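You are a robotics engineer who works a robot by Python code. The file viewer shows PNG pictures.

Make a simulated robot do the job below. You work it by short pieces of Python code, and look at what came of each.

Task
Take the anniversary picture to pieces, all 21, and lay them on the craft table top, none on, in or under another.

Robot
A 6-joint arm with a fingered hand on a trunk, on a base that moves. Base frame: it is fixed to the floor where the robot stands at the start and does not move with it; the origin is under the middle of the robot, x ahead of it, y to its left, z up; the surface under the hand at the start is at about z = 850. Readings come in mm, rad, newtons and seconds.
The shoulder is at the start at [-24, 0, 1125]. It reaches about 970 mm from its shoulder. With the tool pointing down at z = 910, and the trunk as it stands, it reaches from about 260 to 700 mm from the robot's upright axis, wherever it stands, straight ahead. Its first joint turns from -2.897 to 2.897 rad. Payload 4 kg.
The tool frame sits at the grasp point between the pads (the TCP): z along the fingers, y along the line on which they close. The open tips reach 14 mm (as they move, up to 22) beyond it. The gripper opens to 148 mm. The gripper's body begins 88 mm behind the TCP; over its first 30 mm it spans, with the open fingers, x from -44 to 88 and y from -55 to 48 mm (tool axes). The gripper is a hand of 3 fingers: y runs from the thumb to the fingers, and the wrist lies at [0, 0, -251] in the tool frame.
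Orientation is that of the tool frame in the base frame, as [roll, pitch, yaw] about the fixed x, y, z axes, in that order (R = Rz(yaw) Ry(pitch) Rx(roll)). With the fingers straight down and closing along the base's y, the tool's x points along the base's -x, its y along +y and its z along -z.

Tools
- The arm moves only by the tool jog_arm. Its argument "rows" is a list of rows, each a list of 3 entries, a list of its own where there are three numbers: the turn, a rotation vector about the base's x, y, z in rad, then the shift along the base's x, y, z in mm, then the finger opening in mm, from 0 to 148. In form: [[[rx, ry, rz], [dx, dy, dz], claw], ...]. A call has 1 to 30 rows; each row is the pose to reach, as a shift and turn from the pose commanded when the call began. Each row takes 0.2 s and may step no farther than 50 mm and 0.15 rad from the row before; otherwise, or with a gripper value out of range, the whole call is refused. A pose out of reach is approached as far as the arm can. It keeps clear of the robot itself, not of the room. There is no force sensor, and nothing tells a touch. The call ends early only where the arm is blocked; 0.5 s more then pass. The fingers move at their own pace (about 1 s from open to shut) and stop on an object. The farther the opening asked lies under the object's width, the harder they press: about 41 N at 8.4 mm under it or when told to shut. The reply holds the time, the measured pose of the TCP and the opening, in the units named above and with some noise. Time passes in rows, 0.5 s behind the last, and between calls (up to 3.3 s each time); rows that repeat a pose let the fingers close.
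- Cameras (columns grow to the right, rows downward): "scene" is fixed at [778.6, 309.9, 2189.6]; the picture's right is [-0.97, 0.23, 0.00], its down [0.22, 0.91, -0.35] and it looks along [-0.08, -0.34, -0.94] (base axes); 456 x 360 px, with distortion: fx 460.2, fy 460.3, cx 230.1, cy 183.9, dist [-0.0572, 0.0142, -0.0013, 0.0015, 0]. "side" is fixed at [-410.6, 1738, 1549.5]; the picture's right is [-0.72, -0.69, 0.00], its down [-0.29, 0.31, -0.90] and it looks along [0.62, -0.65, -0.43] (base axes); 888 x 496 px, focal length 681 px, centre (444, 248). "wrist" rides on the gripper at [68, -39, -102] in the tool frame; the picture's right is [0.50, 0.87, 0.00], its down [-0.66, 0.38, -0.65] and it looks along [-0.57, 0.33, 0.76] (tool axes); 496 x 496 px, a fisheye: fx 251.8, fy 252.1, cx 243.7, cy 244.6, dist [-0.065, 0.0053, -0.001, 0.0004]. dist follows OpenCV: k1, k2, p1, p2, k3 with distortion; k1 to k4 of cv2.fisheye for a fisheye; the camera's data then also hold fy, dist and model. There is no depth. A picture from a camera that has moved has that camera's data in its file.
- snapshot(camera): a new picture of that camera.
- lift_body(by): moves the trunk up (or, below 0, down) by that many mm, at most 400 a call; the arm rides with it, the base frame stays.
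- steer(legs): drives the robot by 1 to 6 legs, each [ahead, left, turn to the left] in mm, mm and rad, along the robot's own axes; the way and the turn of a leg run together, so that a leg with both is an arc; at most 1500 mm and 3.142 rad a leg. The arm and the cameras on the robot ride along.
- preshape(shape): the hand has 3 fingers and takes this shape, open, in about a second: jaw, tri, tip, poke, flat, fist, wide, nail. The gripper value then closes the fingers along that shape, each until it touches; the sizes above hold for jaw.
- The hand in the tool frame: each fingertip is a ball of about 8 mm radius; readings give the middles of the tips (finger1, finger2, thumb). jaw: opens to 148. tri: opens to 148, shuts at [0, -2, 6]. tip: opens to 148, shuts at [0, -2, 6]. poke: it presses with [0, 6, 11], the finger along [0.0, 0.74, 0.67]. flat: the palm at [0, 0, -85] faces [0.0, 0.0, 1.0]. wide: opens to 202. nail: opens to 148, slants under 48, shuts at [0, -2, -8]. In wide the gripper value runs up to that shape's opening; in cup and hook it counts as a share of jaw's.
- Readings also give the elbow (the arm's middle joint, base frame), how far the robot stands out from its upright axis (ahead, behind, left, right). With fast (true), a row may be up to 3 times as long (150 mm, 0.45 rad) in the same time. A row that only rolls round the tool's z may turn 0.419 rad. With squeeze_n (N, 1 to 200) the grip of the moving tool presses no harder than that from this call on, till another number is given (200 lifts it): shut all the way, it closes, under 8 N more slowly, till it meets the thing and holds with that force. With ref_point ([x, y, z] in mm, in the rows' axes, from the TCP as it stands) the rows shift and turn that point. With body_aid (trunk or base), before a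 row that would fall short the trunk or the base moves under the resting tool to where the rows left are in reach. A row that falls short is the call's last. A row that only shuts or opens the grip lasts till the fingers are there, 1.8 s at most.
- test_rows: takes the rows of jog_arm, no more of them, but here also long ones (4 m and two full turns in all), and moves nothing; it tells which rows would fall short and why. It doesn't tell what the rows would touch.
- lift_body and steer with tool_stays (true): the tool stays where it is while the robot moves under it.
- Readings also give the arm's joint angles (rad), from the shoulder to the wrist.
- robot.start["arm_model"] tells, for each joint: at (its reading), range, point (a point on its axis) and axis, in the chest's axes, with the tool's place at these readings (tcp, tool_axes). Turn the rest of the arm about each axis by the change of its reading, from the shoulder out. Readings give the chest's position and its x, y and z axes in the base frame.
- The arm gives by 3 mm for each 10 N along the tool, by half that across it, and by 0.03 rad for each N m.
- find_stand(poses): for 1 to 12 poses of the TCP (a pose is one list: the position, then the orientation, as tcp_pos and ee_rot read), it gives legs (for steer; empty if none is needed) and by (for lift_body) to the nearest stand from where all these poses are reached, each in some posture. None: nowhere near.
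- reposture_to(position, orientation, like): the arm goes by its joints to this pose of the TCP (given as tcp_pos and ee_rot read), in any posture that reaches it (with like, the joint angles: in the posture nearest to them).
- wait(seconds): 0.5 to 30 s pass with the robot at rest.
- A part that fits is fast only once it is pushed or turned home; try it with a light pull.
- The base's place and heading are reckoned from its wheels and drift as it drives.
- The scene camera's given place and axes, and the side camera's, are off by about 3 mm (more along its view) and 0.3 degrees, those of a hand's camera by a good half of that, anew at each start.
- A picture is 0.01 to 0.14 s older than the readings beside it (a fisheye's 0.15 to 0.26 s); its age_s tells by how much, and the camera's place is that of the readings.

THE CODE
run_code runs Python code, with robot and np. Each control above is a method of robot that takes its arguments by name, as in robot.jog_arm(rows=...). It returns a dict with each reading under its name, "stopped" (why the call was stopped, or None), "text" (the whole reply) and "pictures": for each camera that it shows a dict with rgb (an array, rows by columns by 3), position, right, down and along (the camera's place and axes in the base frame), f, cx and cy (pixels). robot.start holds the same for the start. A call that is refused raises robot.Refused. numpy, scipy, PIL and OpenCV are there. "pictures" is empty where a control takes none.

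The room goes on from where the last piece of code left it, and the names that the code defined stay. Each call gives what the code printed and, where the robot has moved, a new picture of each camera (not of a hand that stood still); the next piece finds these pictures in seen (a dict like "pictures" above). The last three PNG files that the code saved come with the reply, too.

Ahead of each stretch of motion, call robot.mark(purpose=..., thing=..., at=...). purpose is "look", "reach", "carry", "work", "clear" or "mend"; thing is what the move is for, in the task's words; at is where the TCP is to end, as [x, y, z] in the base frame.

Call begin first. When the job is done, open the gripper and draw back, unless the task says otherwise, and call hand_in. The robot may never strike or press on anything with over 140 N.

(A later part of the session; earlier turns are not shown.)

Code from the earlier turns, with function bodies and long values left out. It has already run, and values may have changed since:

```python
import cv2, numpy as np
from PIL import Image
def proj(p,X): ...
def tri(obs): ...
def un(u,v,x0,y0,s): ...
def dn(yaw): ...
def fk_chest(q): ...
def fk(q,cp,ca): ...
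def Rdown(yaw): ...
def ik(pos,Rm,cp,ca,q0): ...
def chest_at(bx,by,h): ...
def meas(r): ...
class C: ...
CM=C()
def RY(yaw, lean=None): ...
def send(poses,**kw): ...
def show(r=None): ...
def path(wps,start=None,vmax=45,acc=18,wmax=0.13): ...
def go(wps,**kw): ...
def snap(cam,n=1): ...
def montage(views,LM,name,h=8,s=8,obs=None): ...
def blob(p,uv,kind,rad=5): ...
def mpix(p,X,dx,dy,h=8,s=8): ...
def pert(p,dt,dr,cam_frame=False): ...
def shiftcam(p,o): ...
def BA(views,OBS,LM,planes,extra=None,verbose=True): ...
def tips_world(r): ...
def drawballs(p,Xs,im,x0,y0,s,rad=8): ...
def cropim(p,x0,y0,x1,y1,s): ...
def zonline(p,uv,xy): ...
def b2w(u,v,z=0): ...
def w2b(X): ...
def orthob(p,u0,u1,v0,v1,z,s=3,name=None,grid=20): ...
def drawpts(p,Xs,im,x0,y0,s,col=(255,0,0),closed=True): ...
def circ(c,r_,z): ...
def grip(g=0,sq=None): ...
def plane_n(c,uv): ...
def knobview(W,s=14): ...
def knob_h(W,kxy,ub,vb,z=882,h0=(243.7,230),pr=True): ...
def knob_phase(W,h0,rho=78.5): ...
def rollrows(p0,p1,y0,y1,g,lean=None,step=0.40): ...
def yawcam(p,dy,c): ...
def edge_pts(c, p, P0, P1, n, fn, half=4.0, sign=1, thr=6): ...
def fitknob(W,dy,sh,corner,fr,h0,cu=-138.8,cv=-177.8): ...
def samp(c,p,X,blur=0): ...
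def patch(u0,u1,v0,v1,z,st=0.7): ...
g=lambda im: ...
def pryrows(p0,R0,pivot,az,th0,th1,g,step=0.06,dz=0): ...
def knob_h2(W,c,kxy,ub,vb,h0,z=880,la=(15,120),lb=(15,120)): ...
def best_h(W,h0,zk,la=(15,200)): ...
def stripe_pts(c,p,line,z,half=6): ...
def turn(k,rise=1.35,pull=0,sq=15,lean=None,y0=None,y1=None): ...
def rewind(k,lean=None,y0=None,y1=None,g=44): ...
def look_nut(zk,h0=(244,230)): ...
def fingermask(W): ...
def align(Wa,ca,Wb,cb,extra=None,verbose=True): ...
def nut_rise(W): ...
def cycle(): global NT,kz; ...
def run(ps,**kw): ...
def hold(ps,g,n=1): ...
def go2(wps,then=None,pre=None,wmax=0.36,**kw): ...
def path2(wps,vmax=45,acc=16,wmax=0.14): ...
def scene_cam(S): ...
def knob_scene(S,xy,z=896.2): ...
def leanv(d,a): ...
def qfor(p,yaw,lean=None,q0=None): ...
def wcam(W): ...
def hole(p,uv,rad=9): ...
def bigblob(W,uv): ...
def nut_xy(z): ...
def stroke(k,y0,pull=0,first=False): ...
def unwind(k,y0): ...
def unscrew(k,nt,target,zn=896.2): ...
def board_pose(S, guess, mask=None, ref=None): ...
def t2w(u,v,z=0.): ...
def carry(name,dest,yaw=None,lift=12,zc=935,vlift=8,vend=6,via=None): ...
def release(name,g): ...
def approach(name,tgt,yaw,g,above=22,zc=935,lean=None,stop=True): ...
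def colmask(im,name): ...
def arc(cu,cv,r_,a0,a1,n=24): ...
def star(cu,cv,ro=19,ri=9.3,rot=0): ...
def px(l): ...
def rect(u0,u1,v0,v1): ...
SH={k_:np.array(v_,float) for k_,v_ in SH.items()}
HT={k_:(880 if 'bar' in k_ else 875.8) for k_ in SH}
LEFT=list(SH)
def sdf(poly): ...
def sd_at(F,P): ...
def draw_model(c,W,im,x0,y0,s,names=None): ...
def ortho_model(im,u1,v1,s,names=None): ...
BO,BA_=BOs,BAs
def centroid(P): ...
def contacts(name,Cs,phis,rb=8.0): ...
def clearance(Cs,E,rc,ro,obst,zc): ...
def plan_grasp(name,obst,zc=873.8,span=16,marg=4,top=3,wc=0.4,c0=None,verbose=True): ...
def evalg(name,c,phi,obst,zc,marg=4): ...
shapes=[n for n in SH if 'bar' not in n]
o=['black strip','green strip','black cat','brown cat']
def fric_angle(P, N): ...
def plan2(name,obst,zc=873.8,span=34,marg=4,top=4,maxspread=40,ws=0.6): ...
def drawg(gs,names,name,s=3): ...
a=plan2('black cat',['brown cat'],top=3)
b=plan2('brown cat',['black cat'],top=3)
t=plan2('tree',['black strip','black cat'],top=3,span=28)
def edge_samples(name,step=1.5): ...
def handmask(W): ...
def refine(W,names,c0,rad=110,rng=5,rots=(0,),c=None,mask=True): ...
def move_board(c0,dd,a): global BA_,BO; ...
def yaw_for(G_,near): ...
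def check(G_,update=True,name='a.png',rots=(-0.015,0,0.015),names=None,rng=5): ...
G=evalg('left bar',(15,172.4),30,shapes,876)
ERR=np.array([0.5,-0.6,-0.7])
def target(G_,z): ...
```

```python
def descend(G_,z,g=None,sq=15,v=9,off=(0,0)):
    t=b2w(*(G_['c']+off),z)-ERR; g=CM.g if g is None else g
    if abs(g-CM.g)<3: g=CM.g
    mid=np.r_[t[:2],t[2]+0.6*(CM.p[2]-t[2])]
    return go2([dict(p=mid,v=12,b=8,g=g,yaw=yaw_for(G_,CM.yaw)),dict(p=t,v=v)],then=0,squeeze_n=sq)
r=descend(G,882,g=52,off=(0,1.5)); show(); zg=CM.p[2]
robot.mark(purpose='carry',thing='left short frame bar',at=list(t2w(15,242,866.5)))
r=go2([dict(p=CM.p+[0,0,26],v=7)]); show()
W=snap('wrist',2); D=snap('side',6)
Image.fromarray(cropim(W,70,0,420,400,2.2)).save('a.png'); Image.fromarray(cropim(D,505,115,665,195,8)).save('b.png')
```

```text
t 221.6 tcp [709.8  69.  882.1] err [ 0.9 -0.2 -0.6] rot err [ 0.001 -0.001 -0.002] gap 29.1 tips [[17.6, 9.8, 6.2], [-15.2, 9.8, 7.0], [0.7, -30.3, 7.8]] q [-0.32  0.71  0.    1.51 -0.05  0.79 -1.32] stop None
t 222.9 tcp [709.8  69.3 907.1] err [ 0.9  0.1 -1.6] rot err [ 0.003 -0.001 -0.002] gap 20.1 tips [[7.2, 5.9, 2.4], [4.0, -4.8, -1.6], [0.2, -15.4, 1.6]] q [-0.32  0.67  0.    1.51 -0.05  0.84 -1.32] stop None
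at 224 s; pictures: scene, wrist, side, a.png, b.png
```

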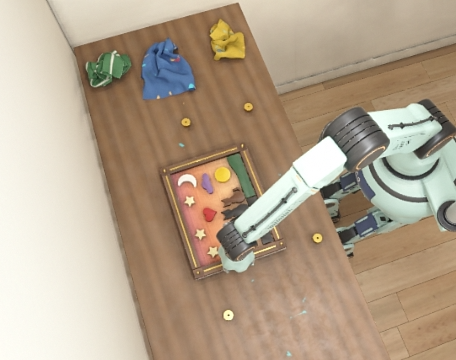

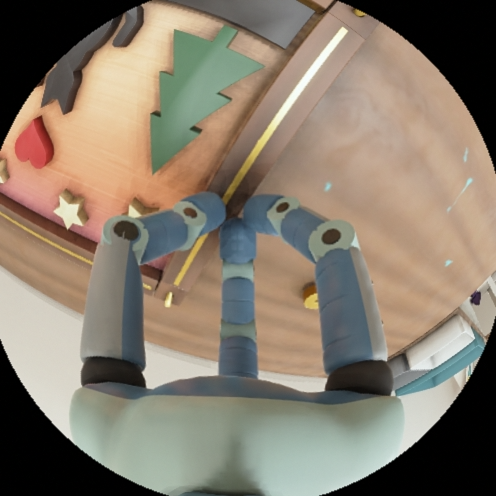

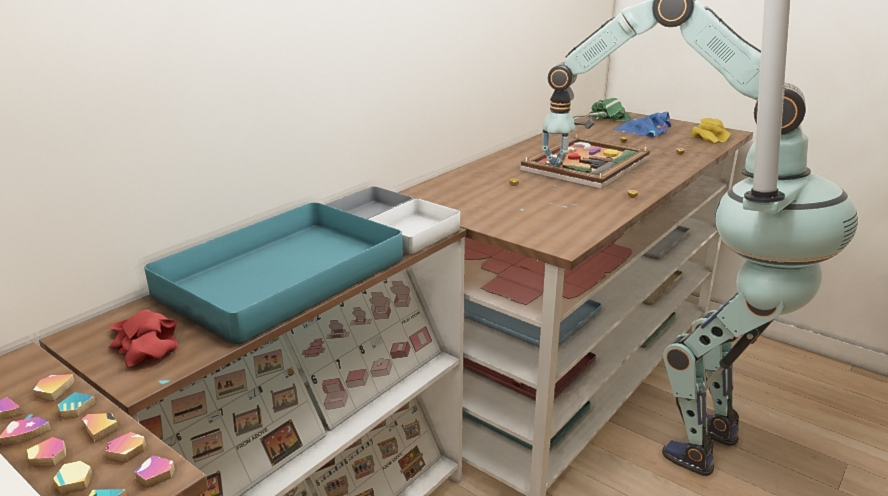

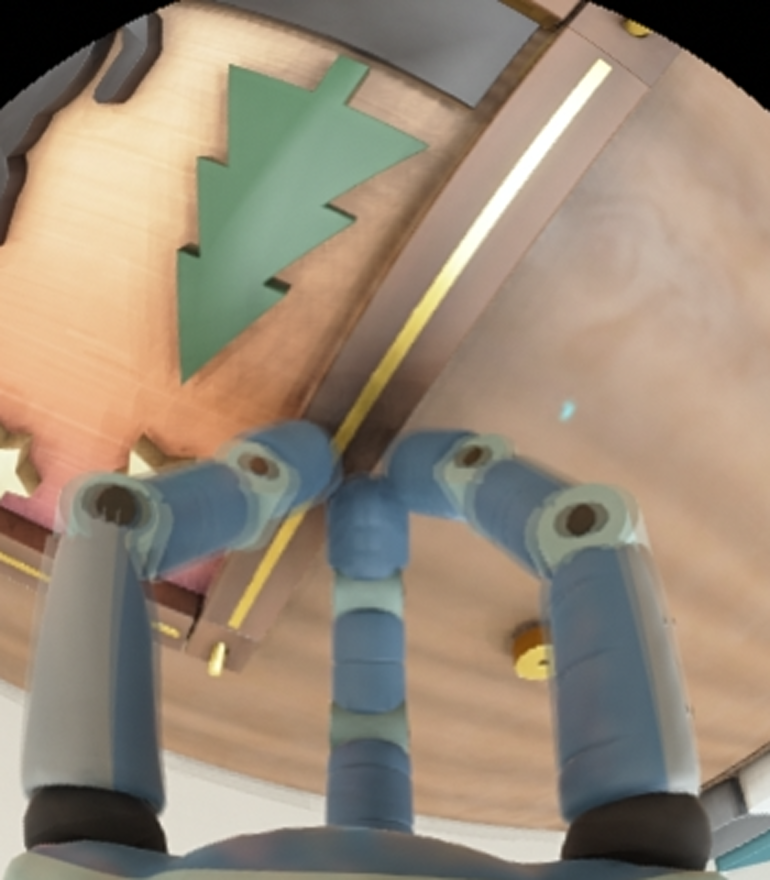

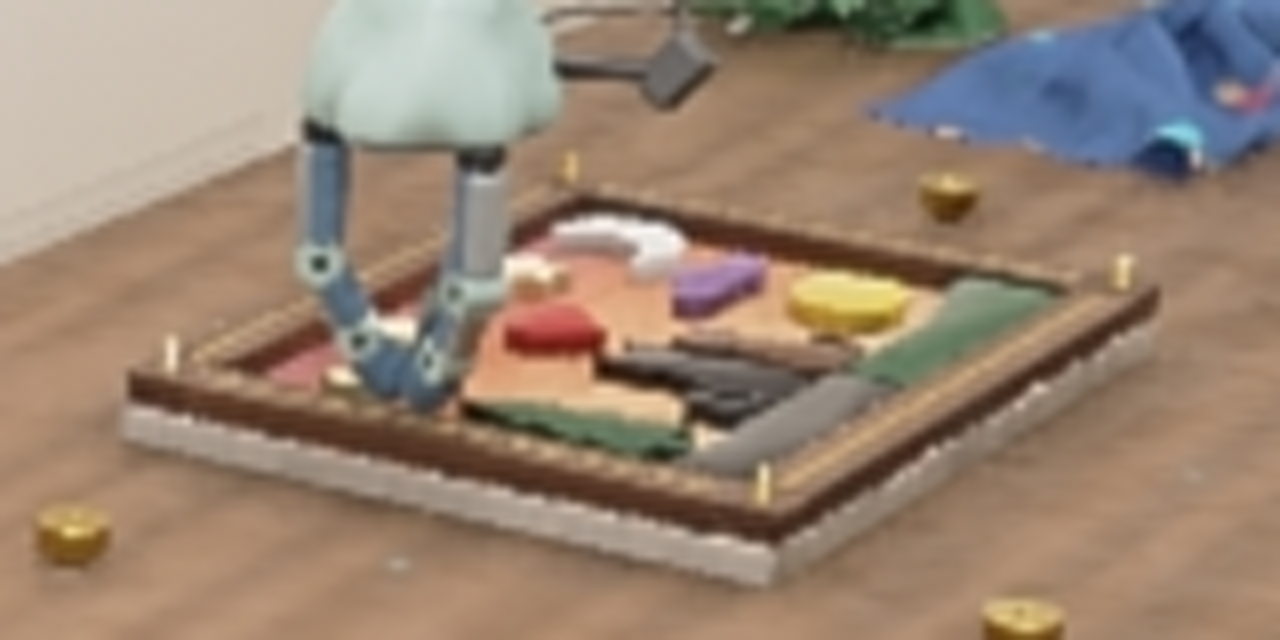

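```python
robot.mark(purpose='mend',thing='grip the left short frame bar again',at=list(b2w(22,173,879.6)))
G=evalg('left bar',(22,172.4),30,shapes,873.5,marg=6)
t=b2w(22,173.6,879.6)-ERR
r=go2([dict(p=t+[0,0,24],g=52,v=4),dict(p=t+[0,0,20],v=3),dict(p=t,v=8)]); show()
W=snap('wrist',1); Wa=W
r=send([(CM.p,CM.R,0),(CM.p,CM.R,0)],squeeze_n=30); show()
W=snap('wrist',2); D=snap('side',6); c=wcam(W)
im=cropim(W,150,130,340,310,3.5); drawballs(c,tips_world(r),im,150,130,3.5); draw_model(c,W,im,150,130,3.5,['left bar'])
Image.fromarray(np.hstack([cropim(Wa,150,130,340,310,3.5),im])).save('a.png'); Image.fromarray(cropim(D,520,135,600,185,14)).save('b.png')
```

```text
left bar (22, 172.4) 30 rc [27.5 27.5 28. ] ang [60. 60.  0.] clear [46.3 44.4  1.8]
t 225.3 tcp [717.5  68.8 882.1] err [ 1.6 -0.8  1.8] rot err [ 0.001 -0.001 -0.002] gap 52.7 tips [[29.5, 16.9, 5.8], [-29.2, 16.5, 6.1], [-0.4, -32.7, 5.6]] q [-0.31  0.73  0.    1.48 -0.05  0.81 -1.32] stop None
t 226.8 tcp [717.4  69.2 882.4] err [ 1.5 -0.4  2.1] rot err [-0.002 -0.001 -0.001] gap 33.5 tips [[20.7, 12.0, 6.1], [-16.0, 10.6, 6.3], [0.4, -28.4, 6.1]] q [-0.32  0.73  0.    1.48 -0.06  0.81 -1.32] stop None
at 227 s; pictures: scene, wrist, side, a.png, b.png
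```

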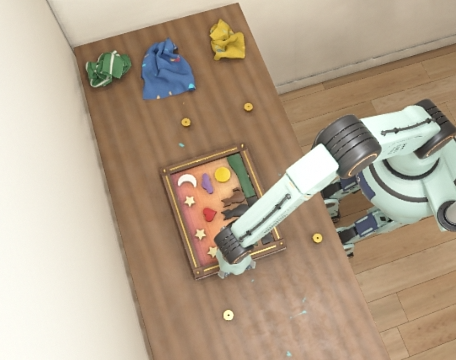

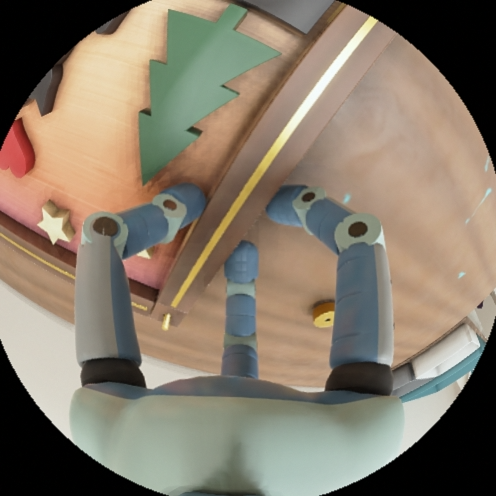

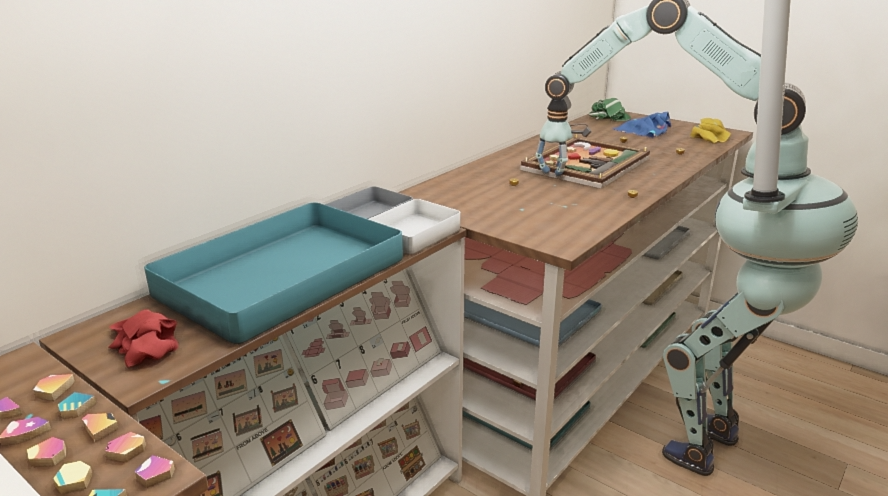

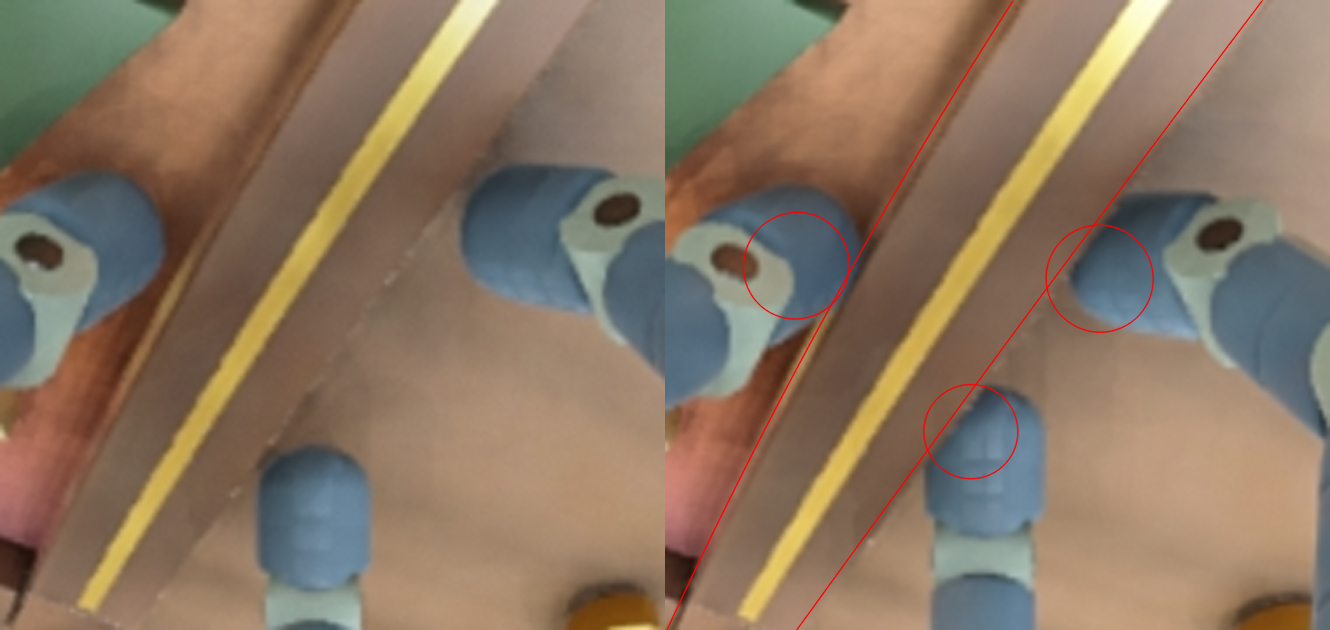

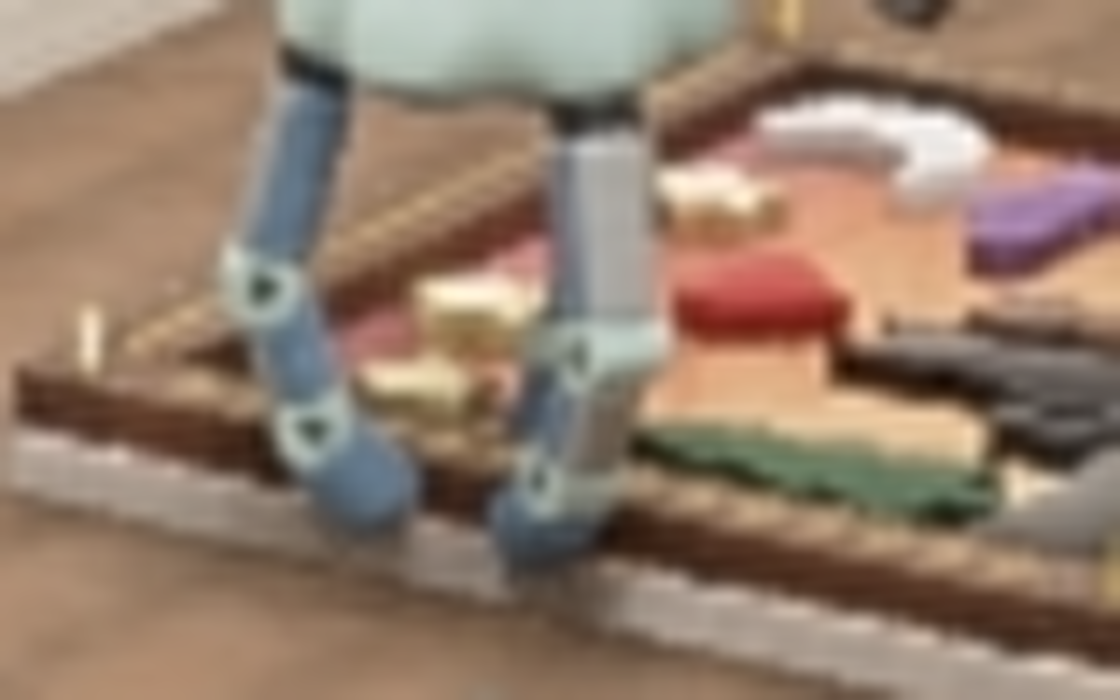

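```python
robot.mark(purpose='carry',thing='left short frame bar',at=list(t2w(22,242,868)))
r=go2([dict(p=CM.p+[0,0,11],v=4)]); show()
W=snap('wrist',2); D=snap('side',6); c=wcam(W)
Image.fromarray(cropim(W,70,0,420,400,2.2)).save('a.png'); Image.fromarray(cropim(D,505,125,625,195,10)).save('b.png')
```

```text
t 228.0 tcp [717.4  69.1 891.4] err [ 1.5 -0.5  0.1] rot err [ 0.004  0.    -0.002] gap 27.6 tips [[9.6, 9.0, 2.1], [0.4, 7.5, 3.2], [0.2, -26.2, 4.9]] q [-0.31  0.71  0.    1.48 -0.05  0.82 -1.32] stop None
at 228 s; pictures: scene, wrist, side, a.png, b.png
```

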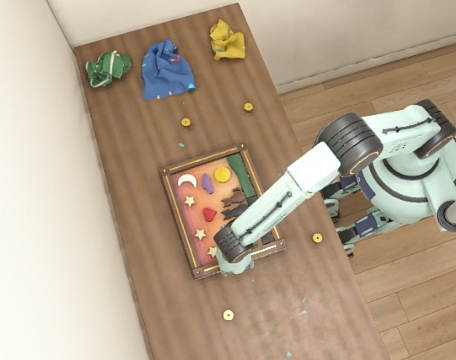

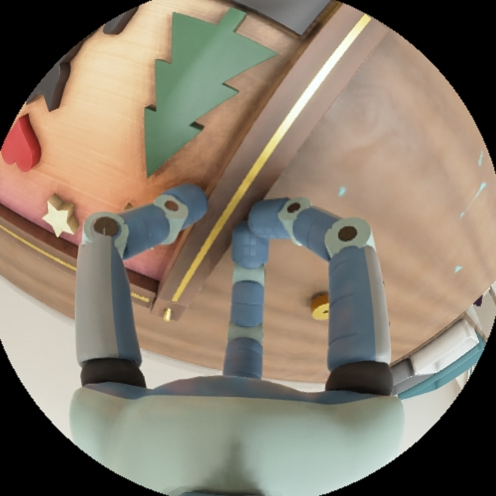

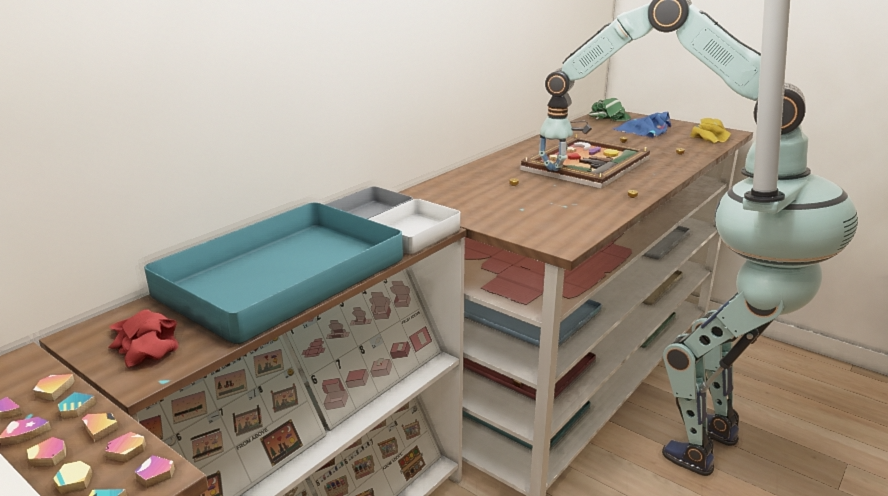

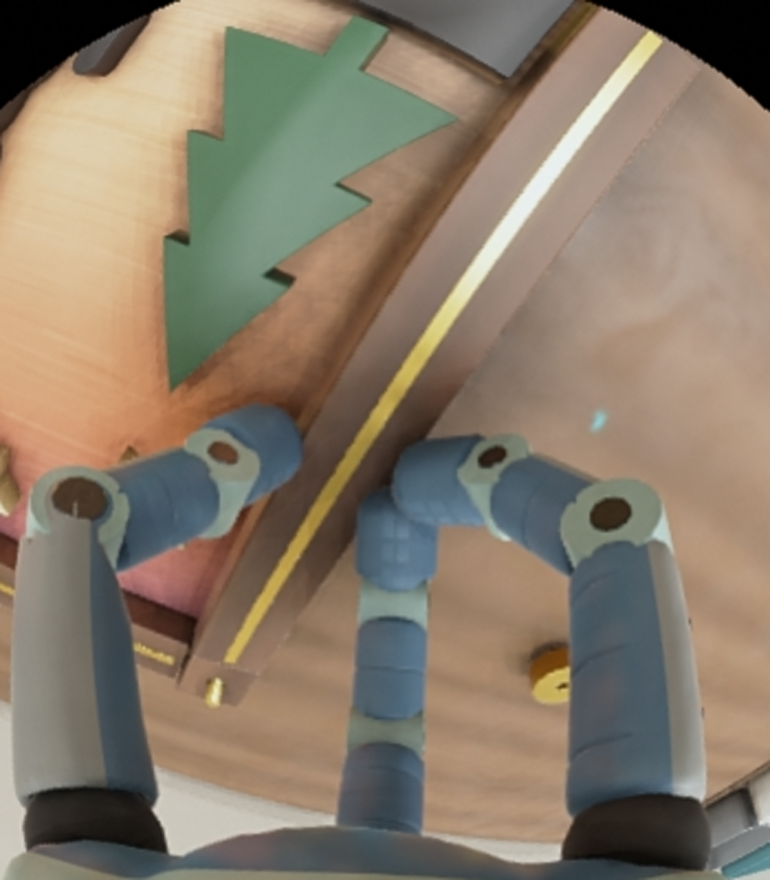

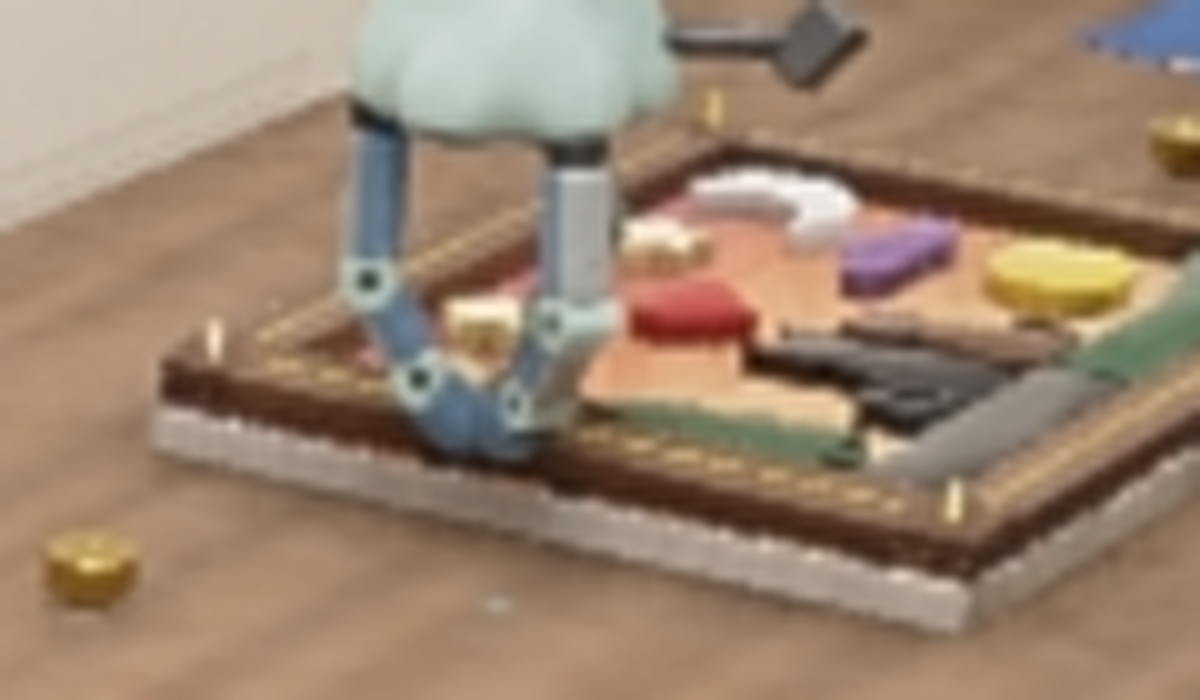

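```python
robot.mark(purpose='mend',thing='grip the left short frame bar again',at=list(b2w(22,173,883)))
t=b2w(22,173.0,882.4)-np.array([1.2,-0.5,-0.7])
r=go2([dict(p=t,v=5)],then=48); show()
r=send([(CM.p,CM.R,35),(CM.p,CM.R,35)]); show()
W=snap('wrist',2); c=wcam(W)
im=cropim(W,150,130,340,310,4); drawballs(c,tips_world(r),im,150,130,4); draw_model(c,W,im,150,130,4,['left bar'])
Image.fromarray(im).save('a.png'); D=snap('side',6); Image.fromarray(cropim(D,505,125,625,195,10)).save('b.png')
```

```text
t 229.6 tcp [713.6  68.8 882.5] err [-1.7 -0.1 -0.6] rot err [ 0.004  0.    -0.001] gap 48.3 tips [[27.2, 16.2, 6.3], [-27.6, 16.2, 6.3], [-0.7, -32.1, 6.6]] q [-0.31  0.72  0.    1.48 -0.05  0.81 -1.32] stop None
t 230.9 tcp [713.6  68.9 882.8] err [-1.7  0.  -0.3] rot err [ 0.004  0.    -0.001] gap 32.1 tips [[13.0, 11.4, 3.1], [-11.9, 11.1, 3.2], [-0.2, -26.3, 6.1]] q [-0.31  0.72  0.    1.48 -0.05  0.81 -1.32] stop None
at 231 s; pictures: scene, wrist, side, a.png, b.png
```

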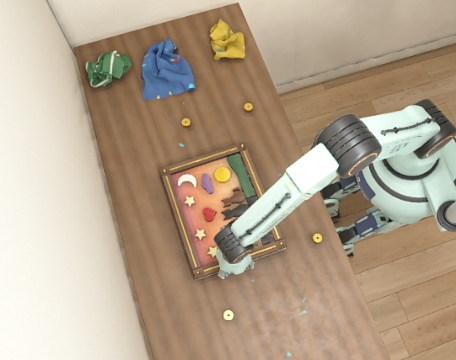

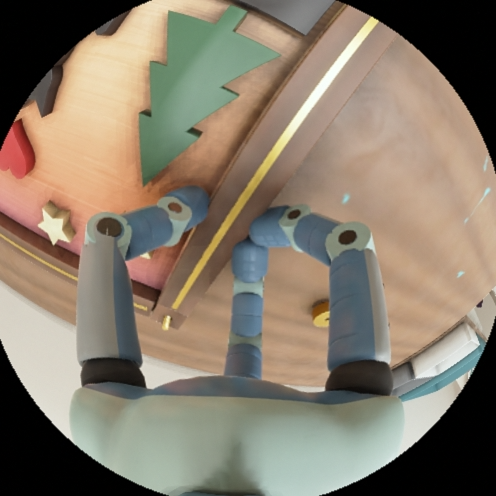

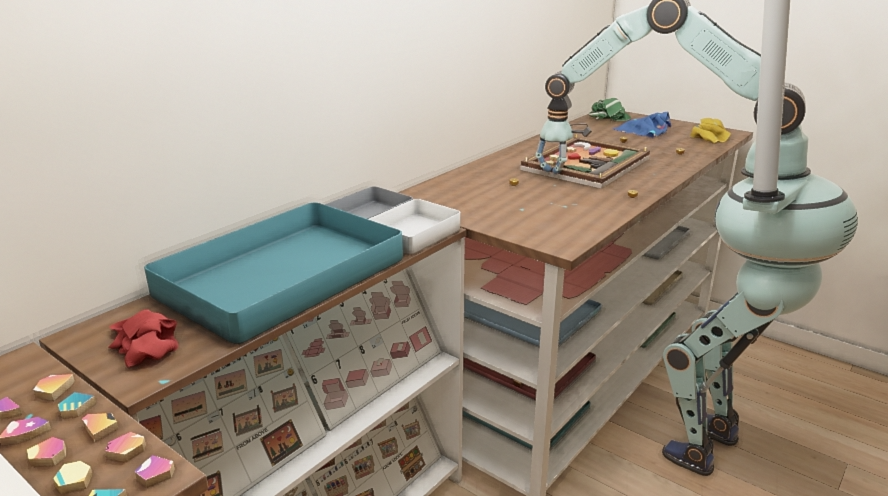

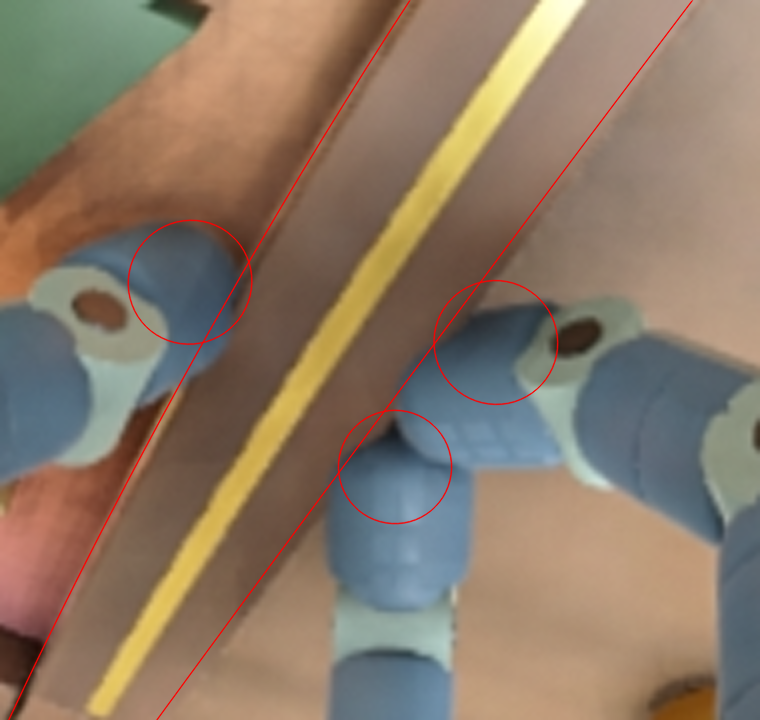

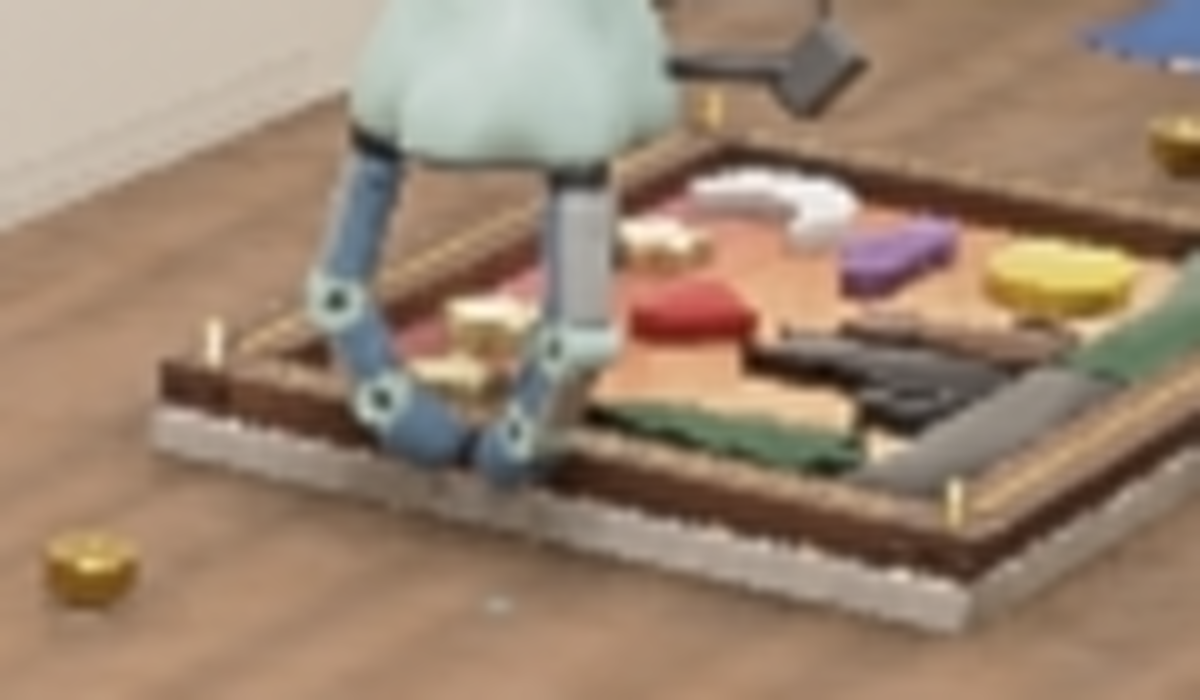

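```python
r=send([(CM.p,CM.R,46),(CM.p,CM.R,0),(CM.p,CM.R,0)],squeeze_n=6); show()
W=snap('wrist',2); c=wcam(W)
im=cropim(W,150,130,340,310,4); drawballs(c,tips_world(r),im,150,130,4); draw_model(c,W,im,150,130,4,['left bar'])
Image.fromarray(im).save('a.png'); D=snap('side',6); Image.fromarray(cropim(D,505,125,625,195,10)).save('b.png')
```

```text
t 233.0 tcp [713.7  69.1 882.8] err [-1.6  0.2 -0.3] rot err [0.002 0.    0.001] gap 31.2 tips [[20.4, 12.4, 6.2], [-17.0, 11.2, 7.5], [0.8, -28.3, 7.1]] q [-0.31  0.72  0.    1.48 -0.05  0.81 -1.32] stop None
at 233 s; pictures: scene, wrist, side, a.png, b.png
```

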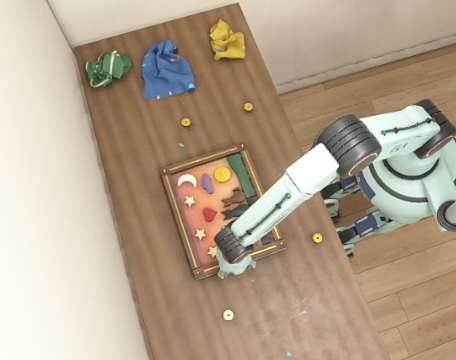

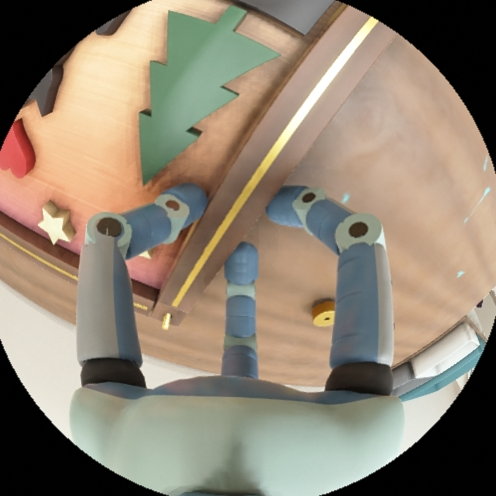

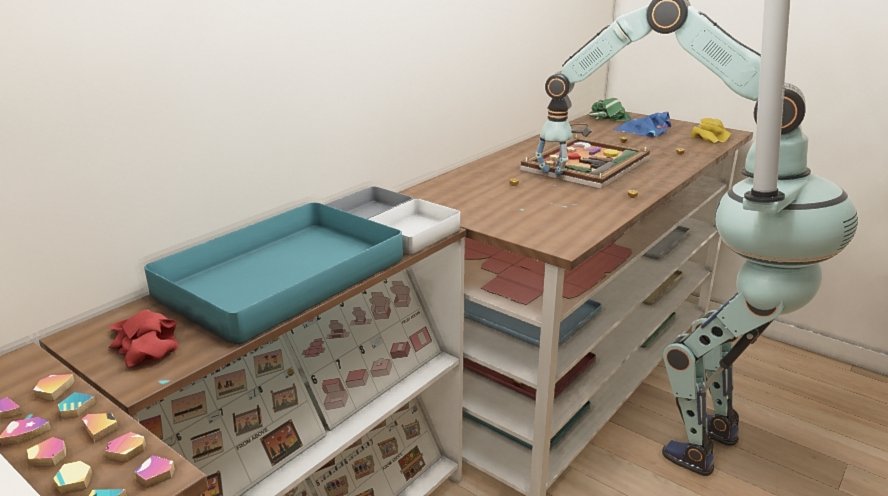

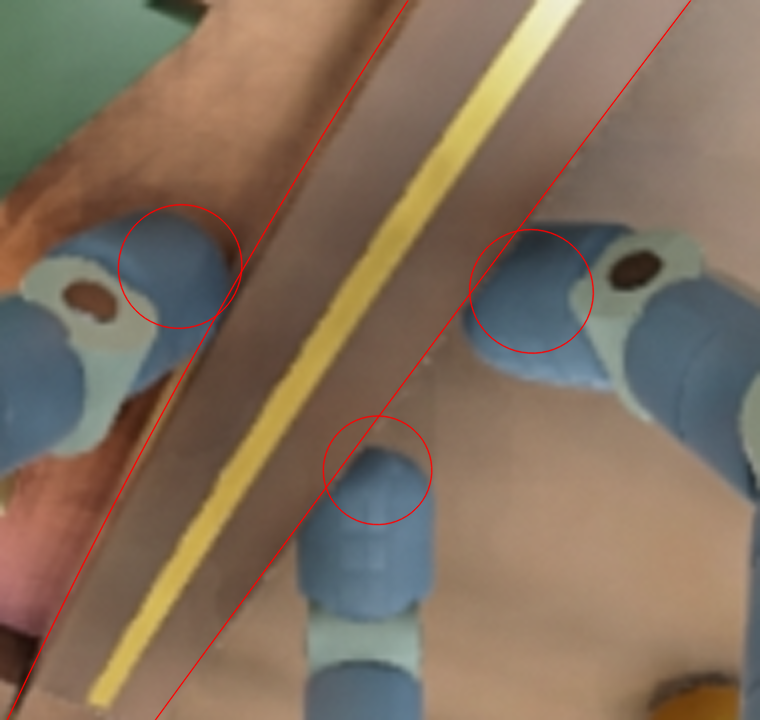

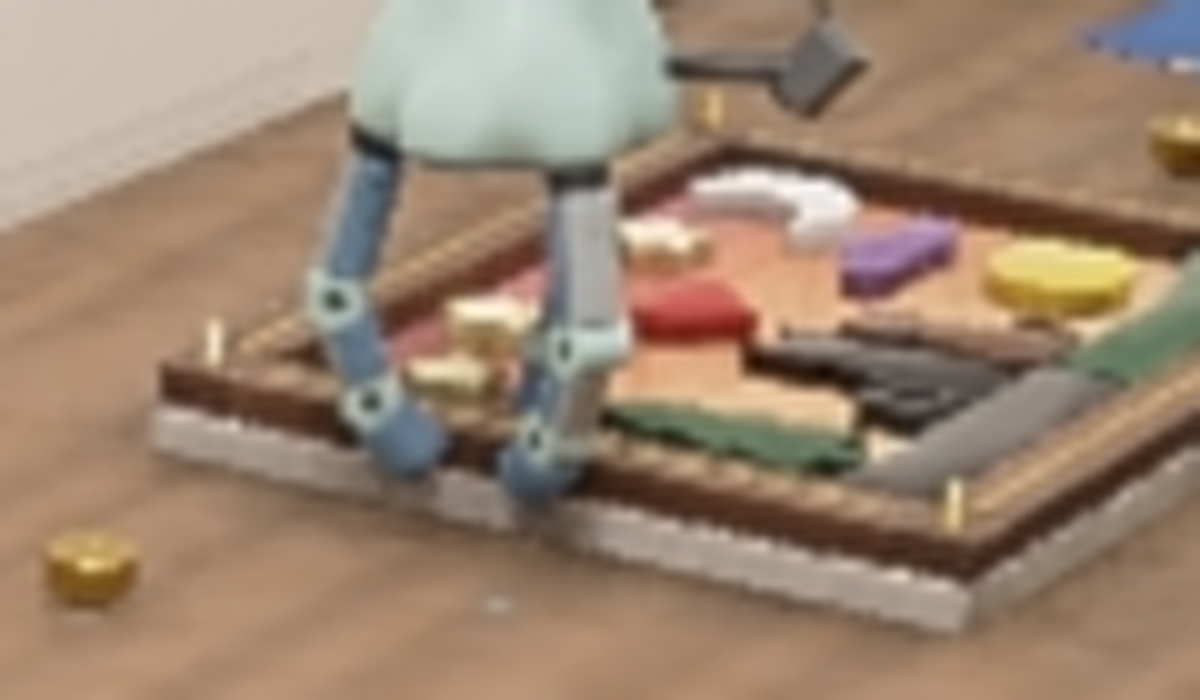

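```python
robot.mark(purpose='carry',thing='left short frame bar',at=list(t2w(22,242,868)))
zg=CM.p[2]
r=go2([dict(p=CM.p+[0,0,14],v=4)]); show()
W=snap('wrist',2); D=snap('side',6); c=wcam(W)
Image.fromarray(cropim(W,70,0,420,400,2.2)).save('a.png'); Image.fromarray(cropim(D,505,125,625,195,10)).save('b.png')
```

```text
t 234.2 tcp [716.5  66.2 896.2] err [ 1.2 -2.7 -0.9] rot err [ 0.004  0.    -0.001] gap 29.6 tips [[15.9, 11.3, 4.5], [-10.1, 10.1, 4.7], [-0.2, -27.0, 6.1]] q [-0.31  0.7   0.    1.48 -0.05  0.83 -1.32] stop None
at 234 s; pictures: scene, wrist, side, a.png, b.png
```

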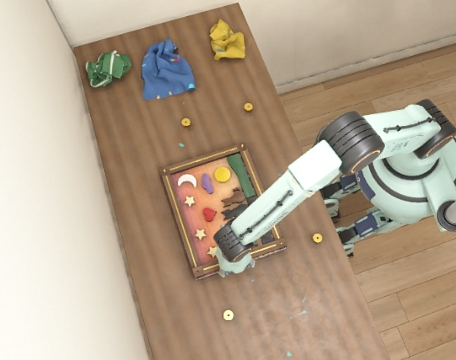

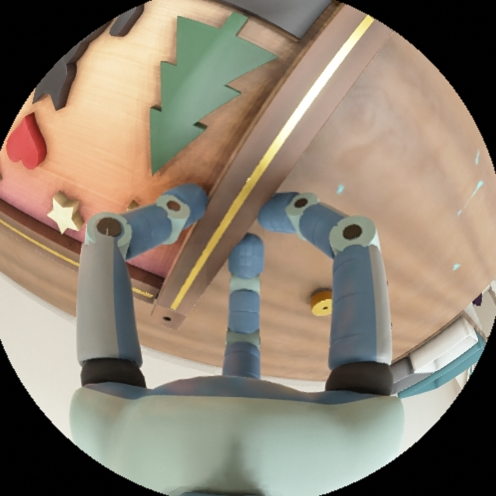

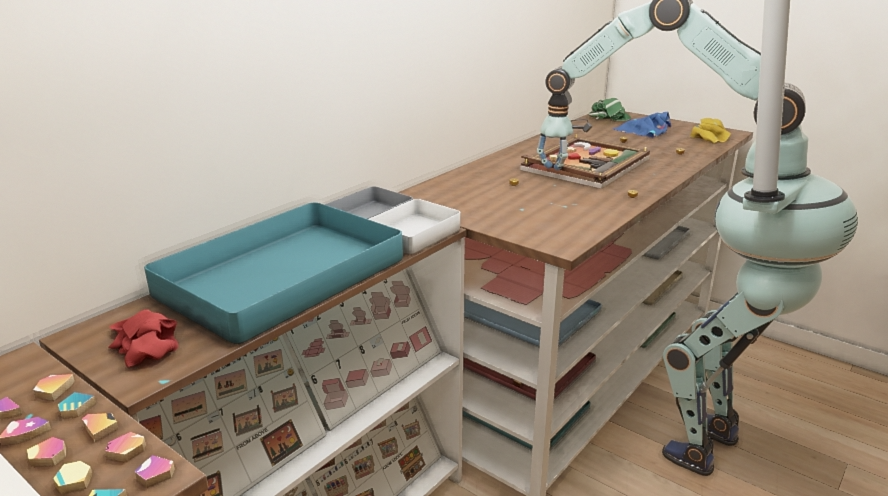

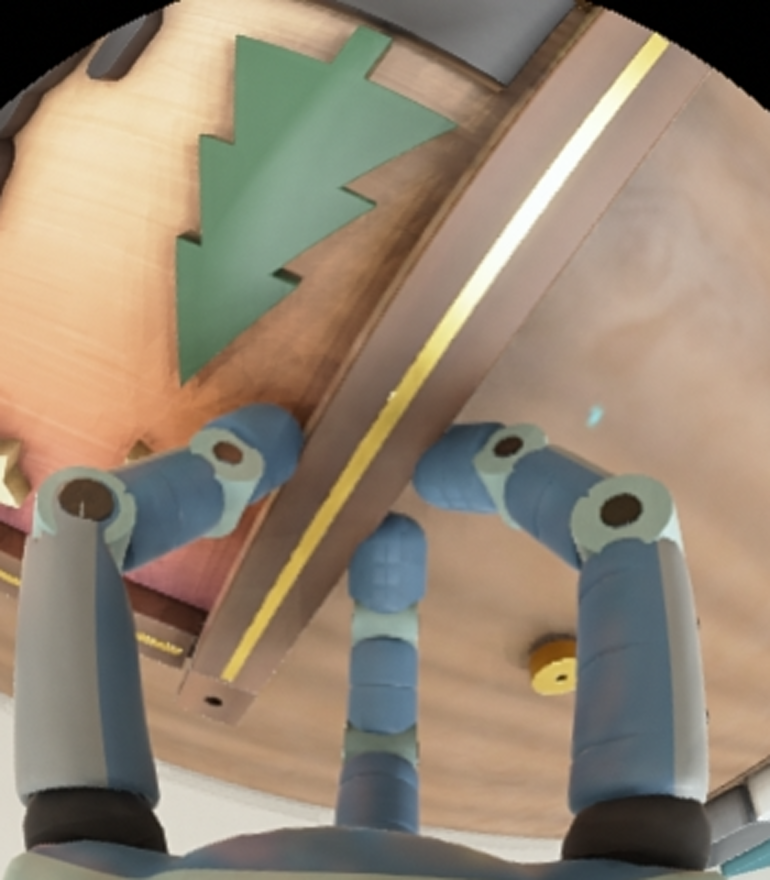

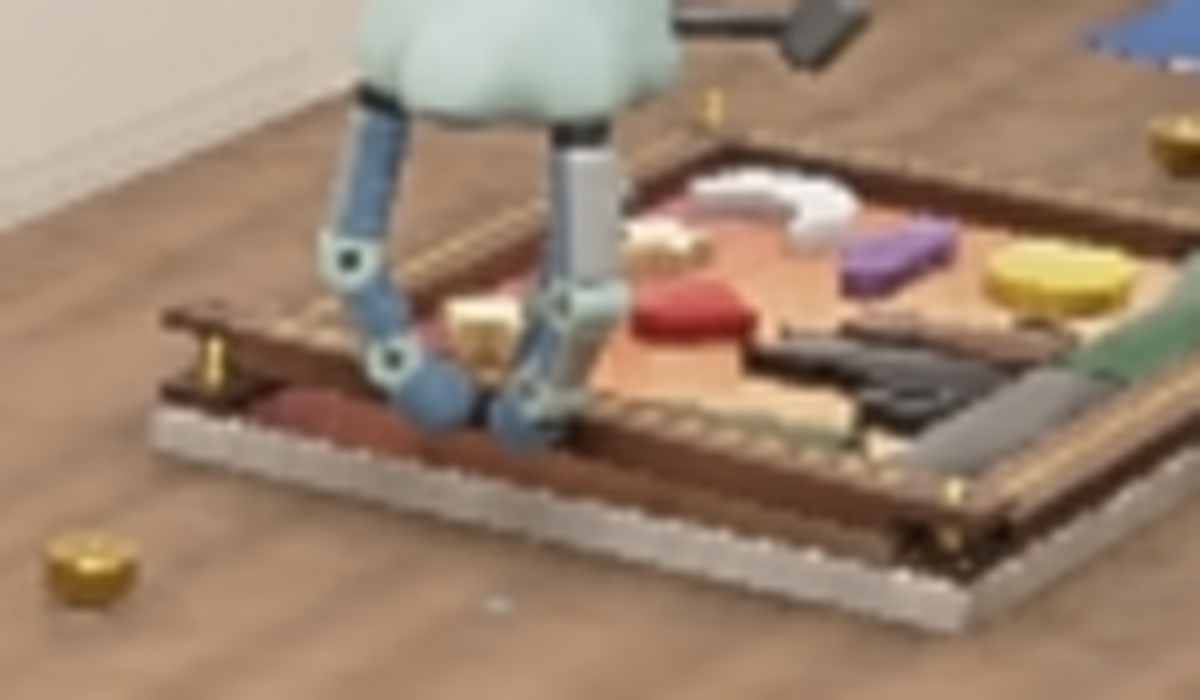

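```python
r=go2([dict(p=CM.p+[0,0,24],v=7)]); show()
W=snap('wrist',2); D=snap('side',6); c=wcam(W)
Image.fromarray(cropim(W,70,0,420,400,2.2)).save('a.png'); Image.fromarray(cropim(D,505,125,625,195,10)).save('b.png')
```

```text
t 235.5 tcp [716.2  67.5 920. ] err [ 0.9 -1.4 -1.1] rot err [ 0.004  0.    -0.001] gap 29.2 tips [[16.4, 10.0, 4.1], [-9.9, 8.9, 5.4], [-0.1, -27.6, 6.5]] q [-0.32  0.66  0.    1.48 -0.05  0.88 -1.32] stop None
at 235 s; pictures: scene, wrist, side, a.png, b.png
```

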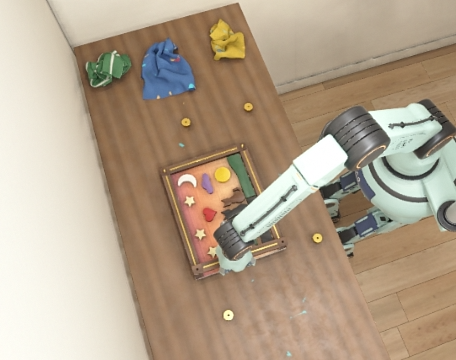

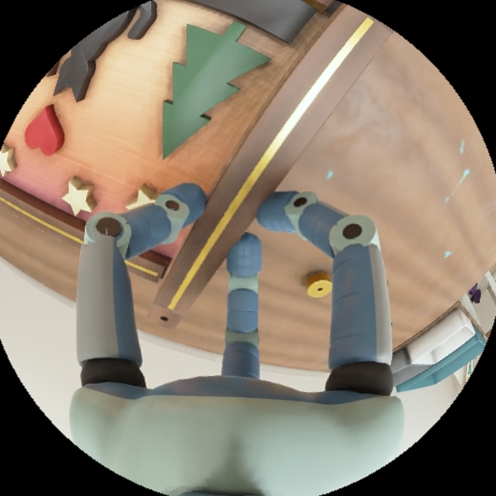

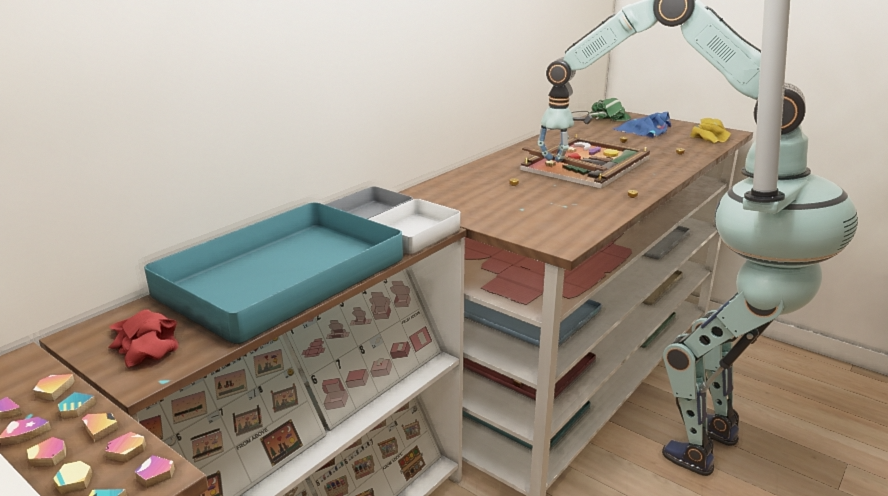

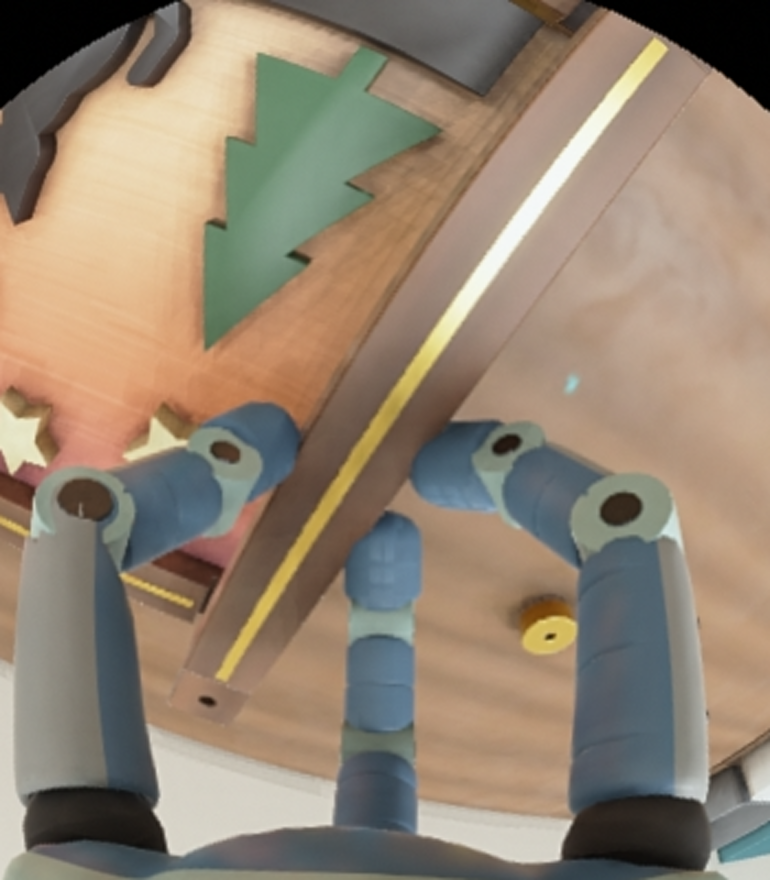

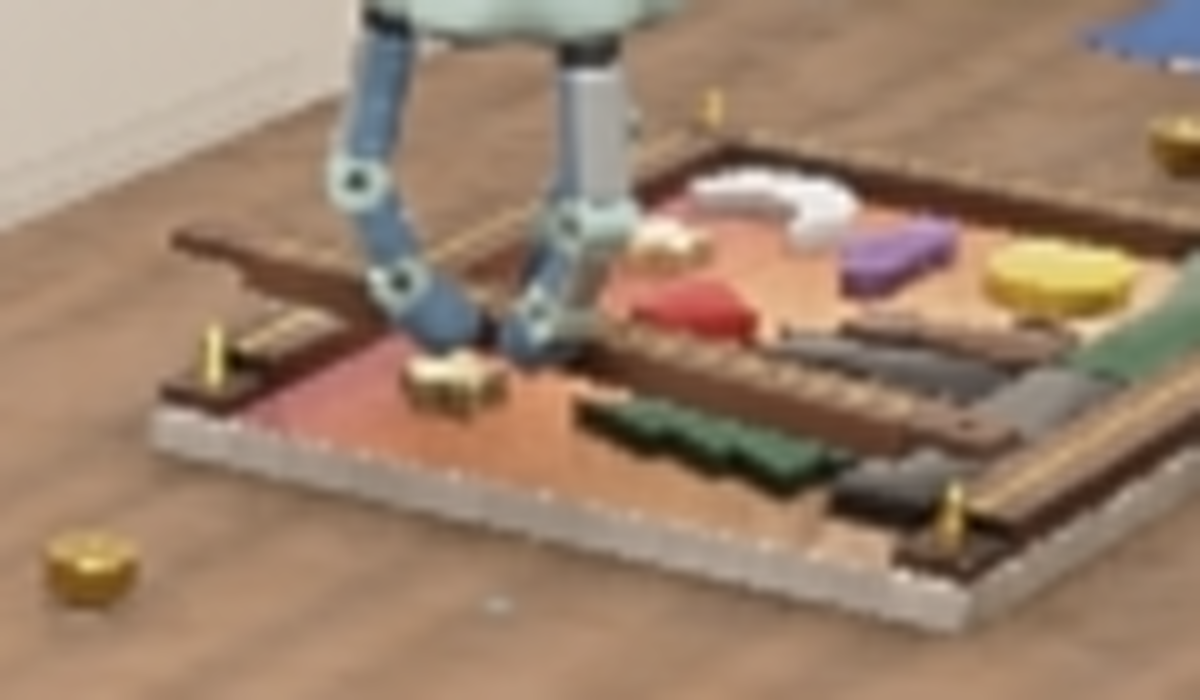

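```python
dest=t2w(22,248,866.9)
r=go2([dict(p=[dest[0],dest[1],CM.p[2]],b=20,v=22),dict(p=dest+[0,0,14],v=18),dict(p=dest,v=5)]); show()
r=release('left short frame bar',50); LEFT.remove('left bar')
G=plan_grasp('left star',LEFT,zc=874,top=3,wc=0.2)[0]
G=evalg('left star',(61,123.7),24,LEFT,874,marg=5)
ZG=882.3
r=approach('left star',target(G,ZG),yaw_for(G,CM.yaw),2*G['ro']-16,above=24,zc=925); show()
W=check(G)
```

```text
t 237.7 tcp [717.9 140.2 866. ] err [ 0.7 -1.6 -0.9] rot err [ 0.003  0.001 -0.001] gap 30.0 tips [[16.2, 9.1, 4.2], [-10.9, 9.4, 5.3], [-0.1, -27.6, 6.5]] q [-0.43  0.82  0.    1.34 -0.07  0.86 -1.2 ] stop None
  left star c [ 68.  113.7] phi 48 rc [21.5 21.5 20.5] ang [15. 15.  1.] worst 19.0 clear 3.3 cost 19.7
  left star c [ 61.  123.7] phi 24 rc [21.5 20.5 21.5] ang [16.  1. 17.] worst 17.0 clear 11.0 cost 19.8
  left star c [ 61.  116.7] phi 96 rc [21.  21.  21.5] ang [17.  3. 16.] worst 21.0 clear 11.0 cost 20.8
left star (61, 123.7) 24 rc [21.5 20.5 21.5] ang [16.  1. 17.] clear [10.1 16.3 17.5]
t 240.8 tcp [759.6  21.8 906.7] err [-0.1 -2.  -0.3] rot err [ 0.003  0.002 -0.001] gap 35.3 tips [[23.0, 13.0, 6.4], [-22.4, 12.8, 5.4], [-0.3, -26.2, 6.6]] q [-0.22  0.75  0.    1.33 -0.03  0.93 -1.32] stop None
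board shift [0.   0.75] 0.007 score 1.27 443
at 241 s; pictures: scene, wrist, side, a.png
```

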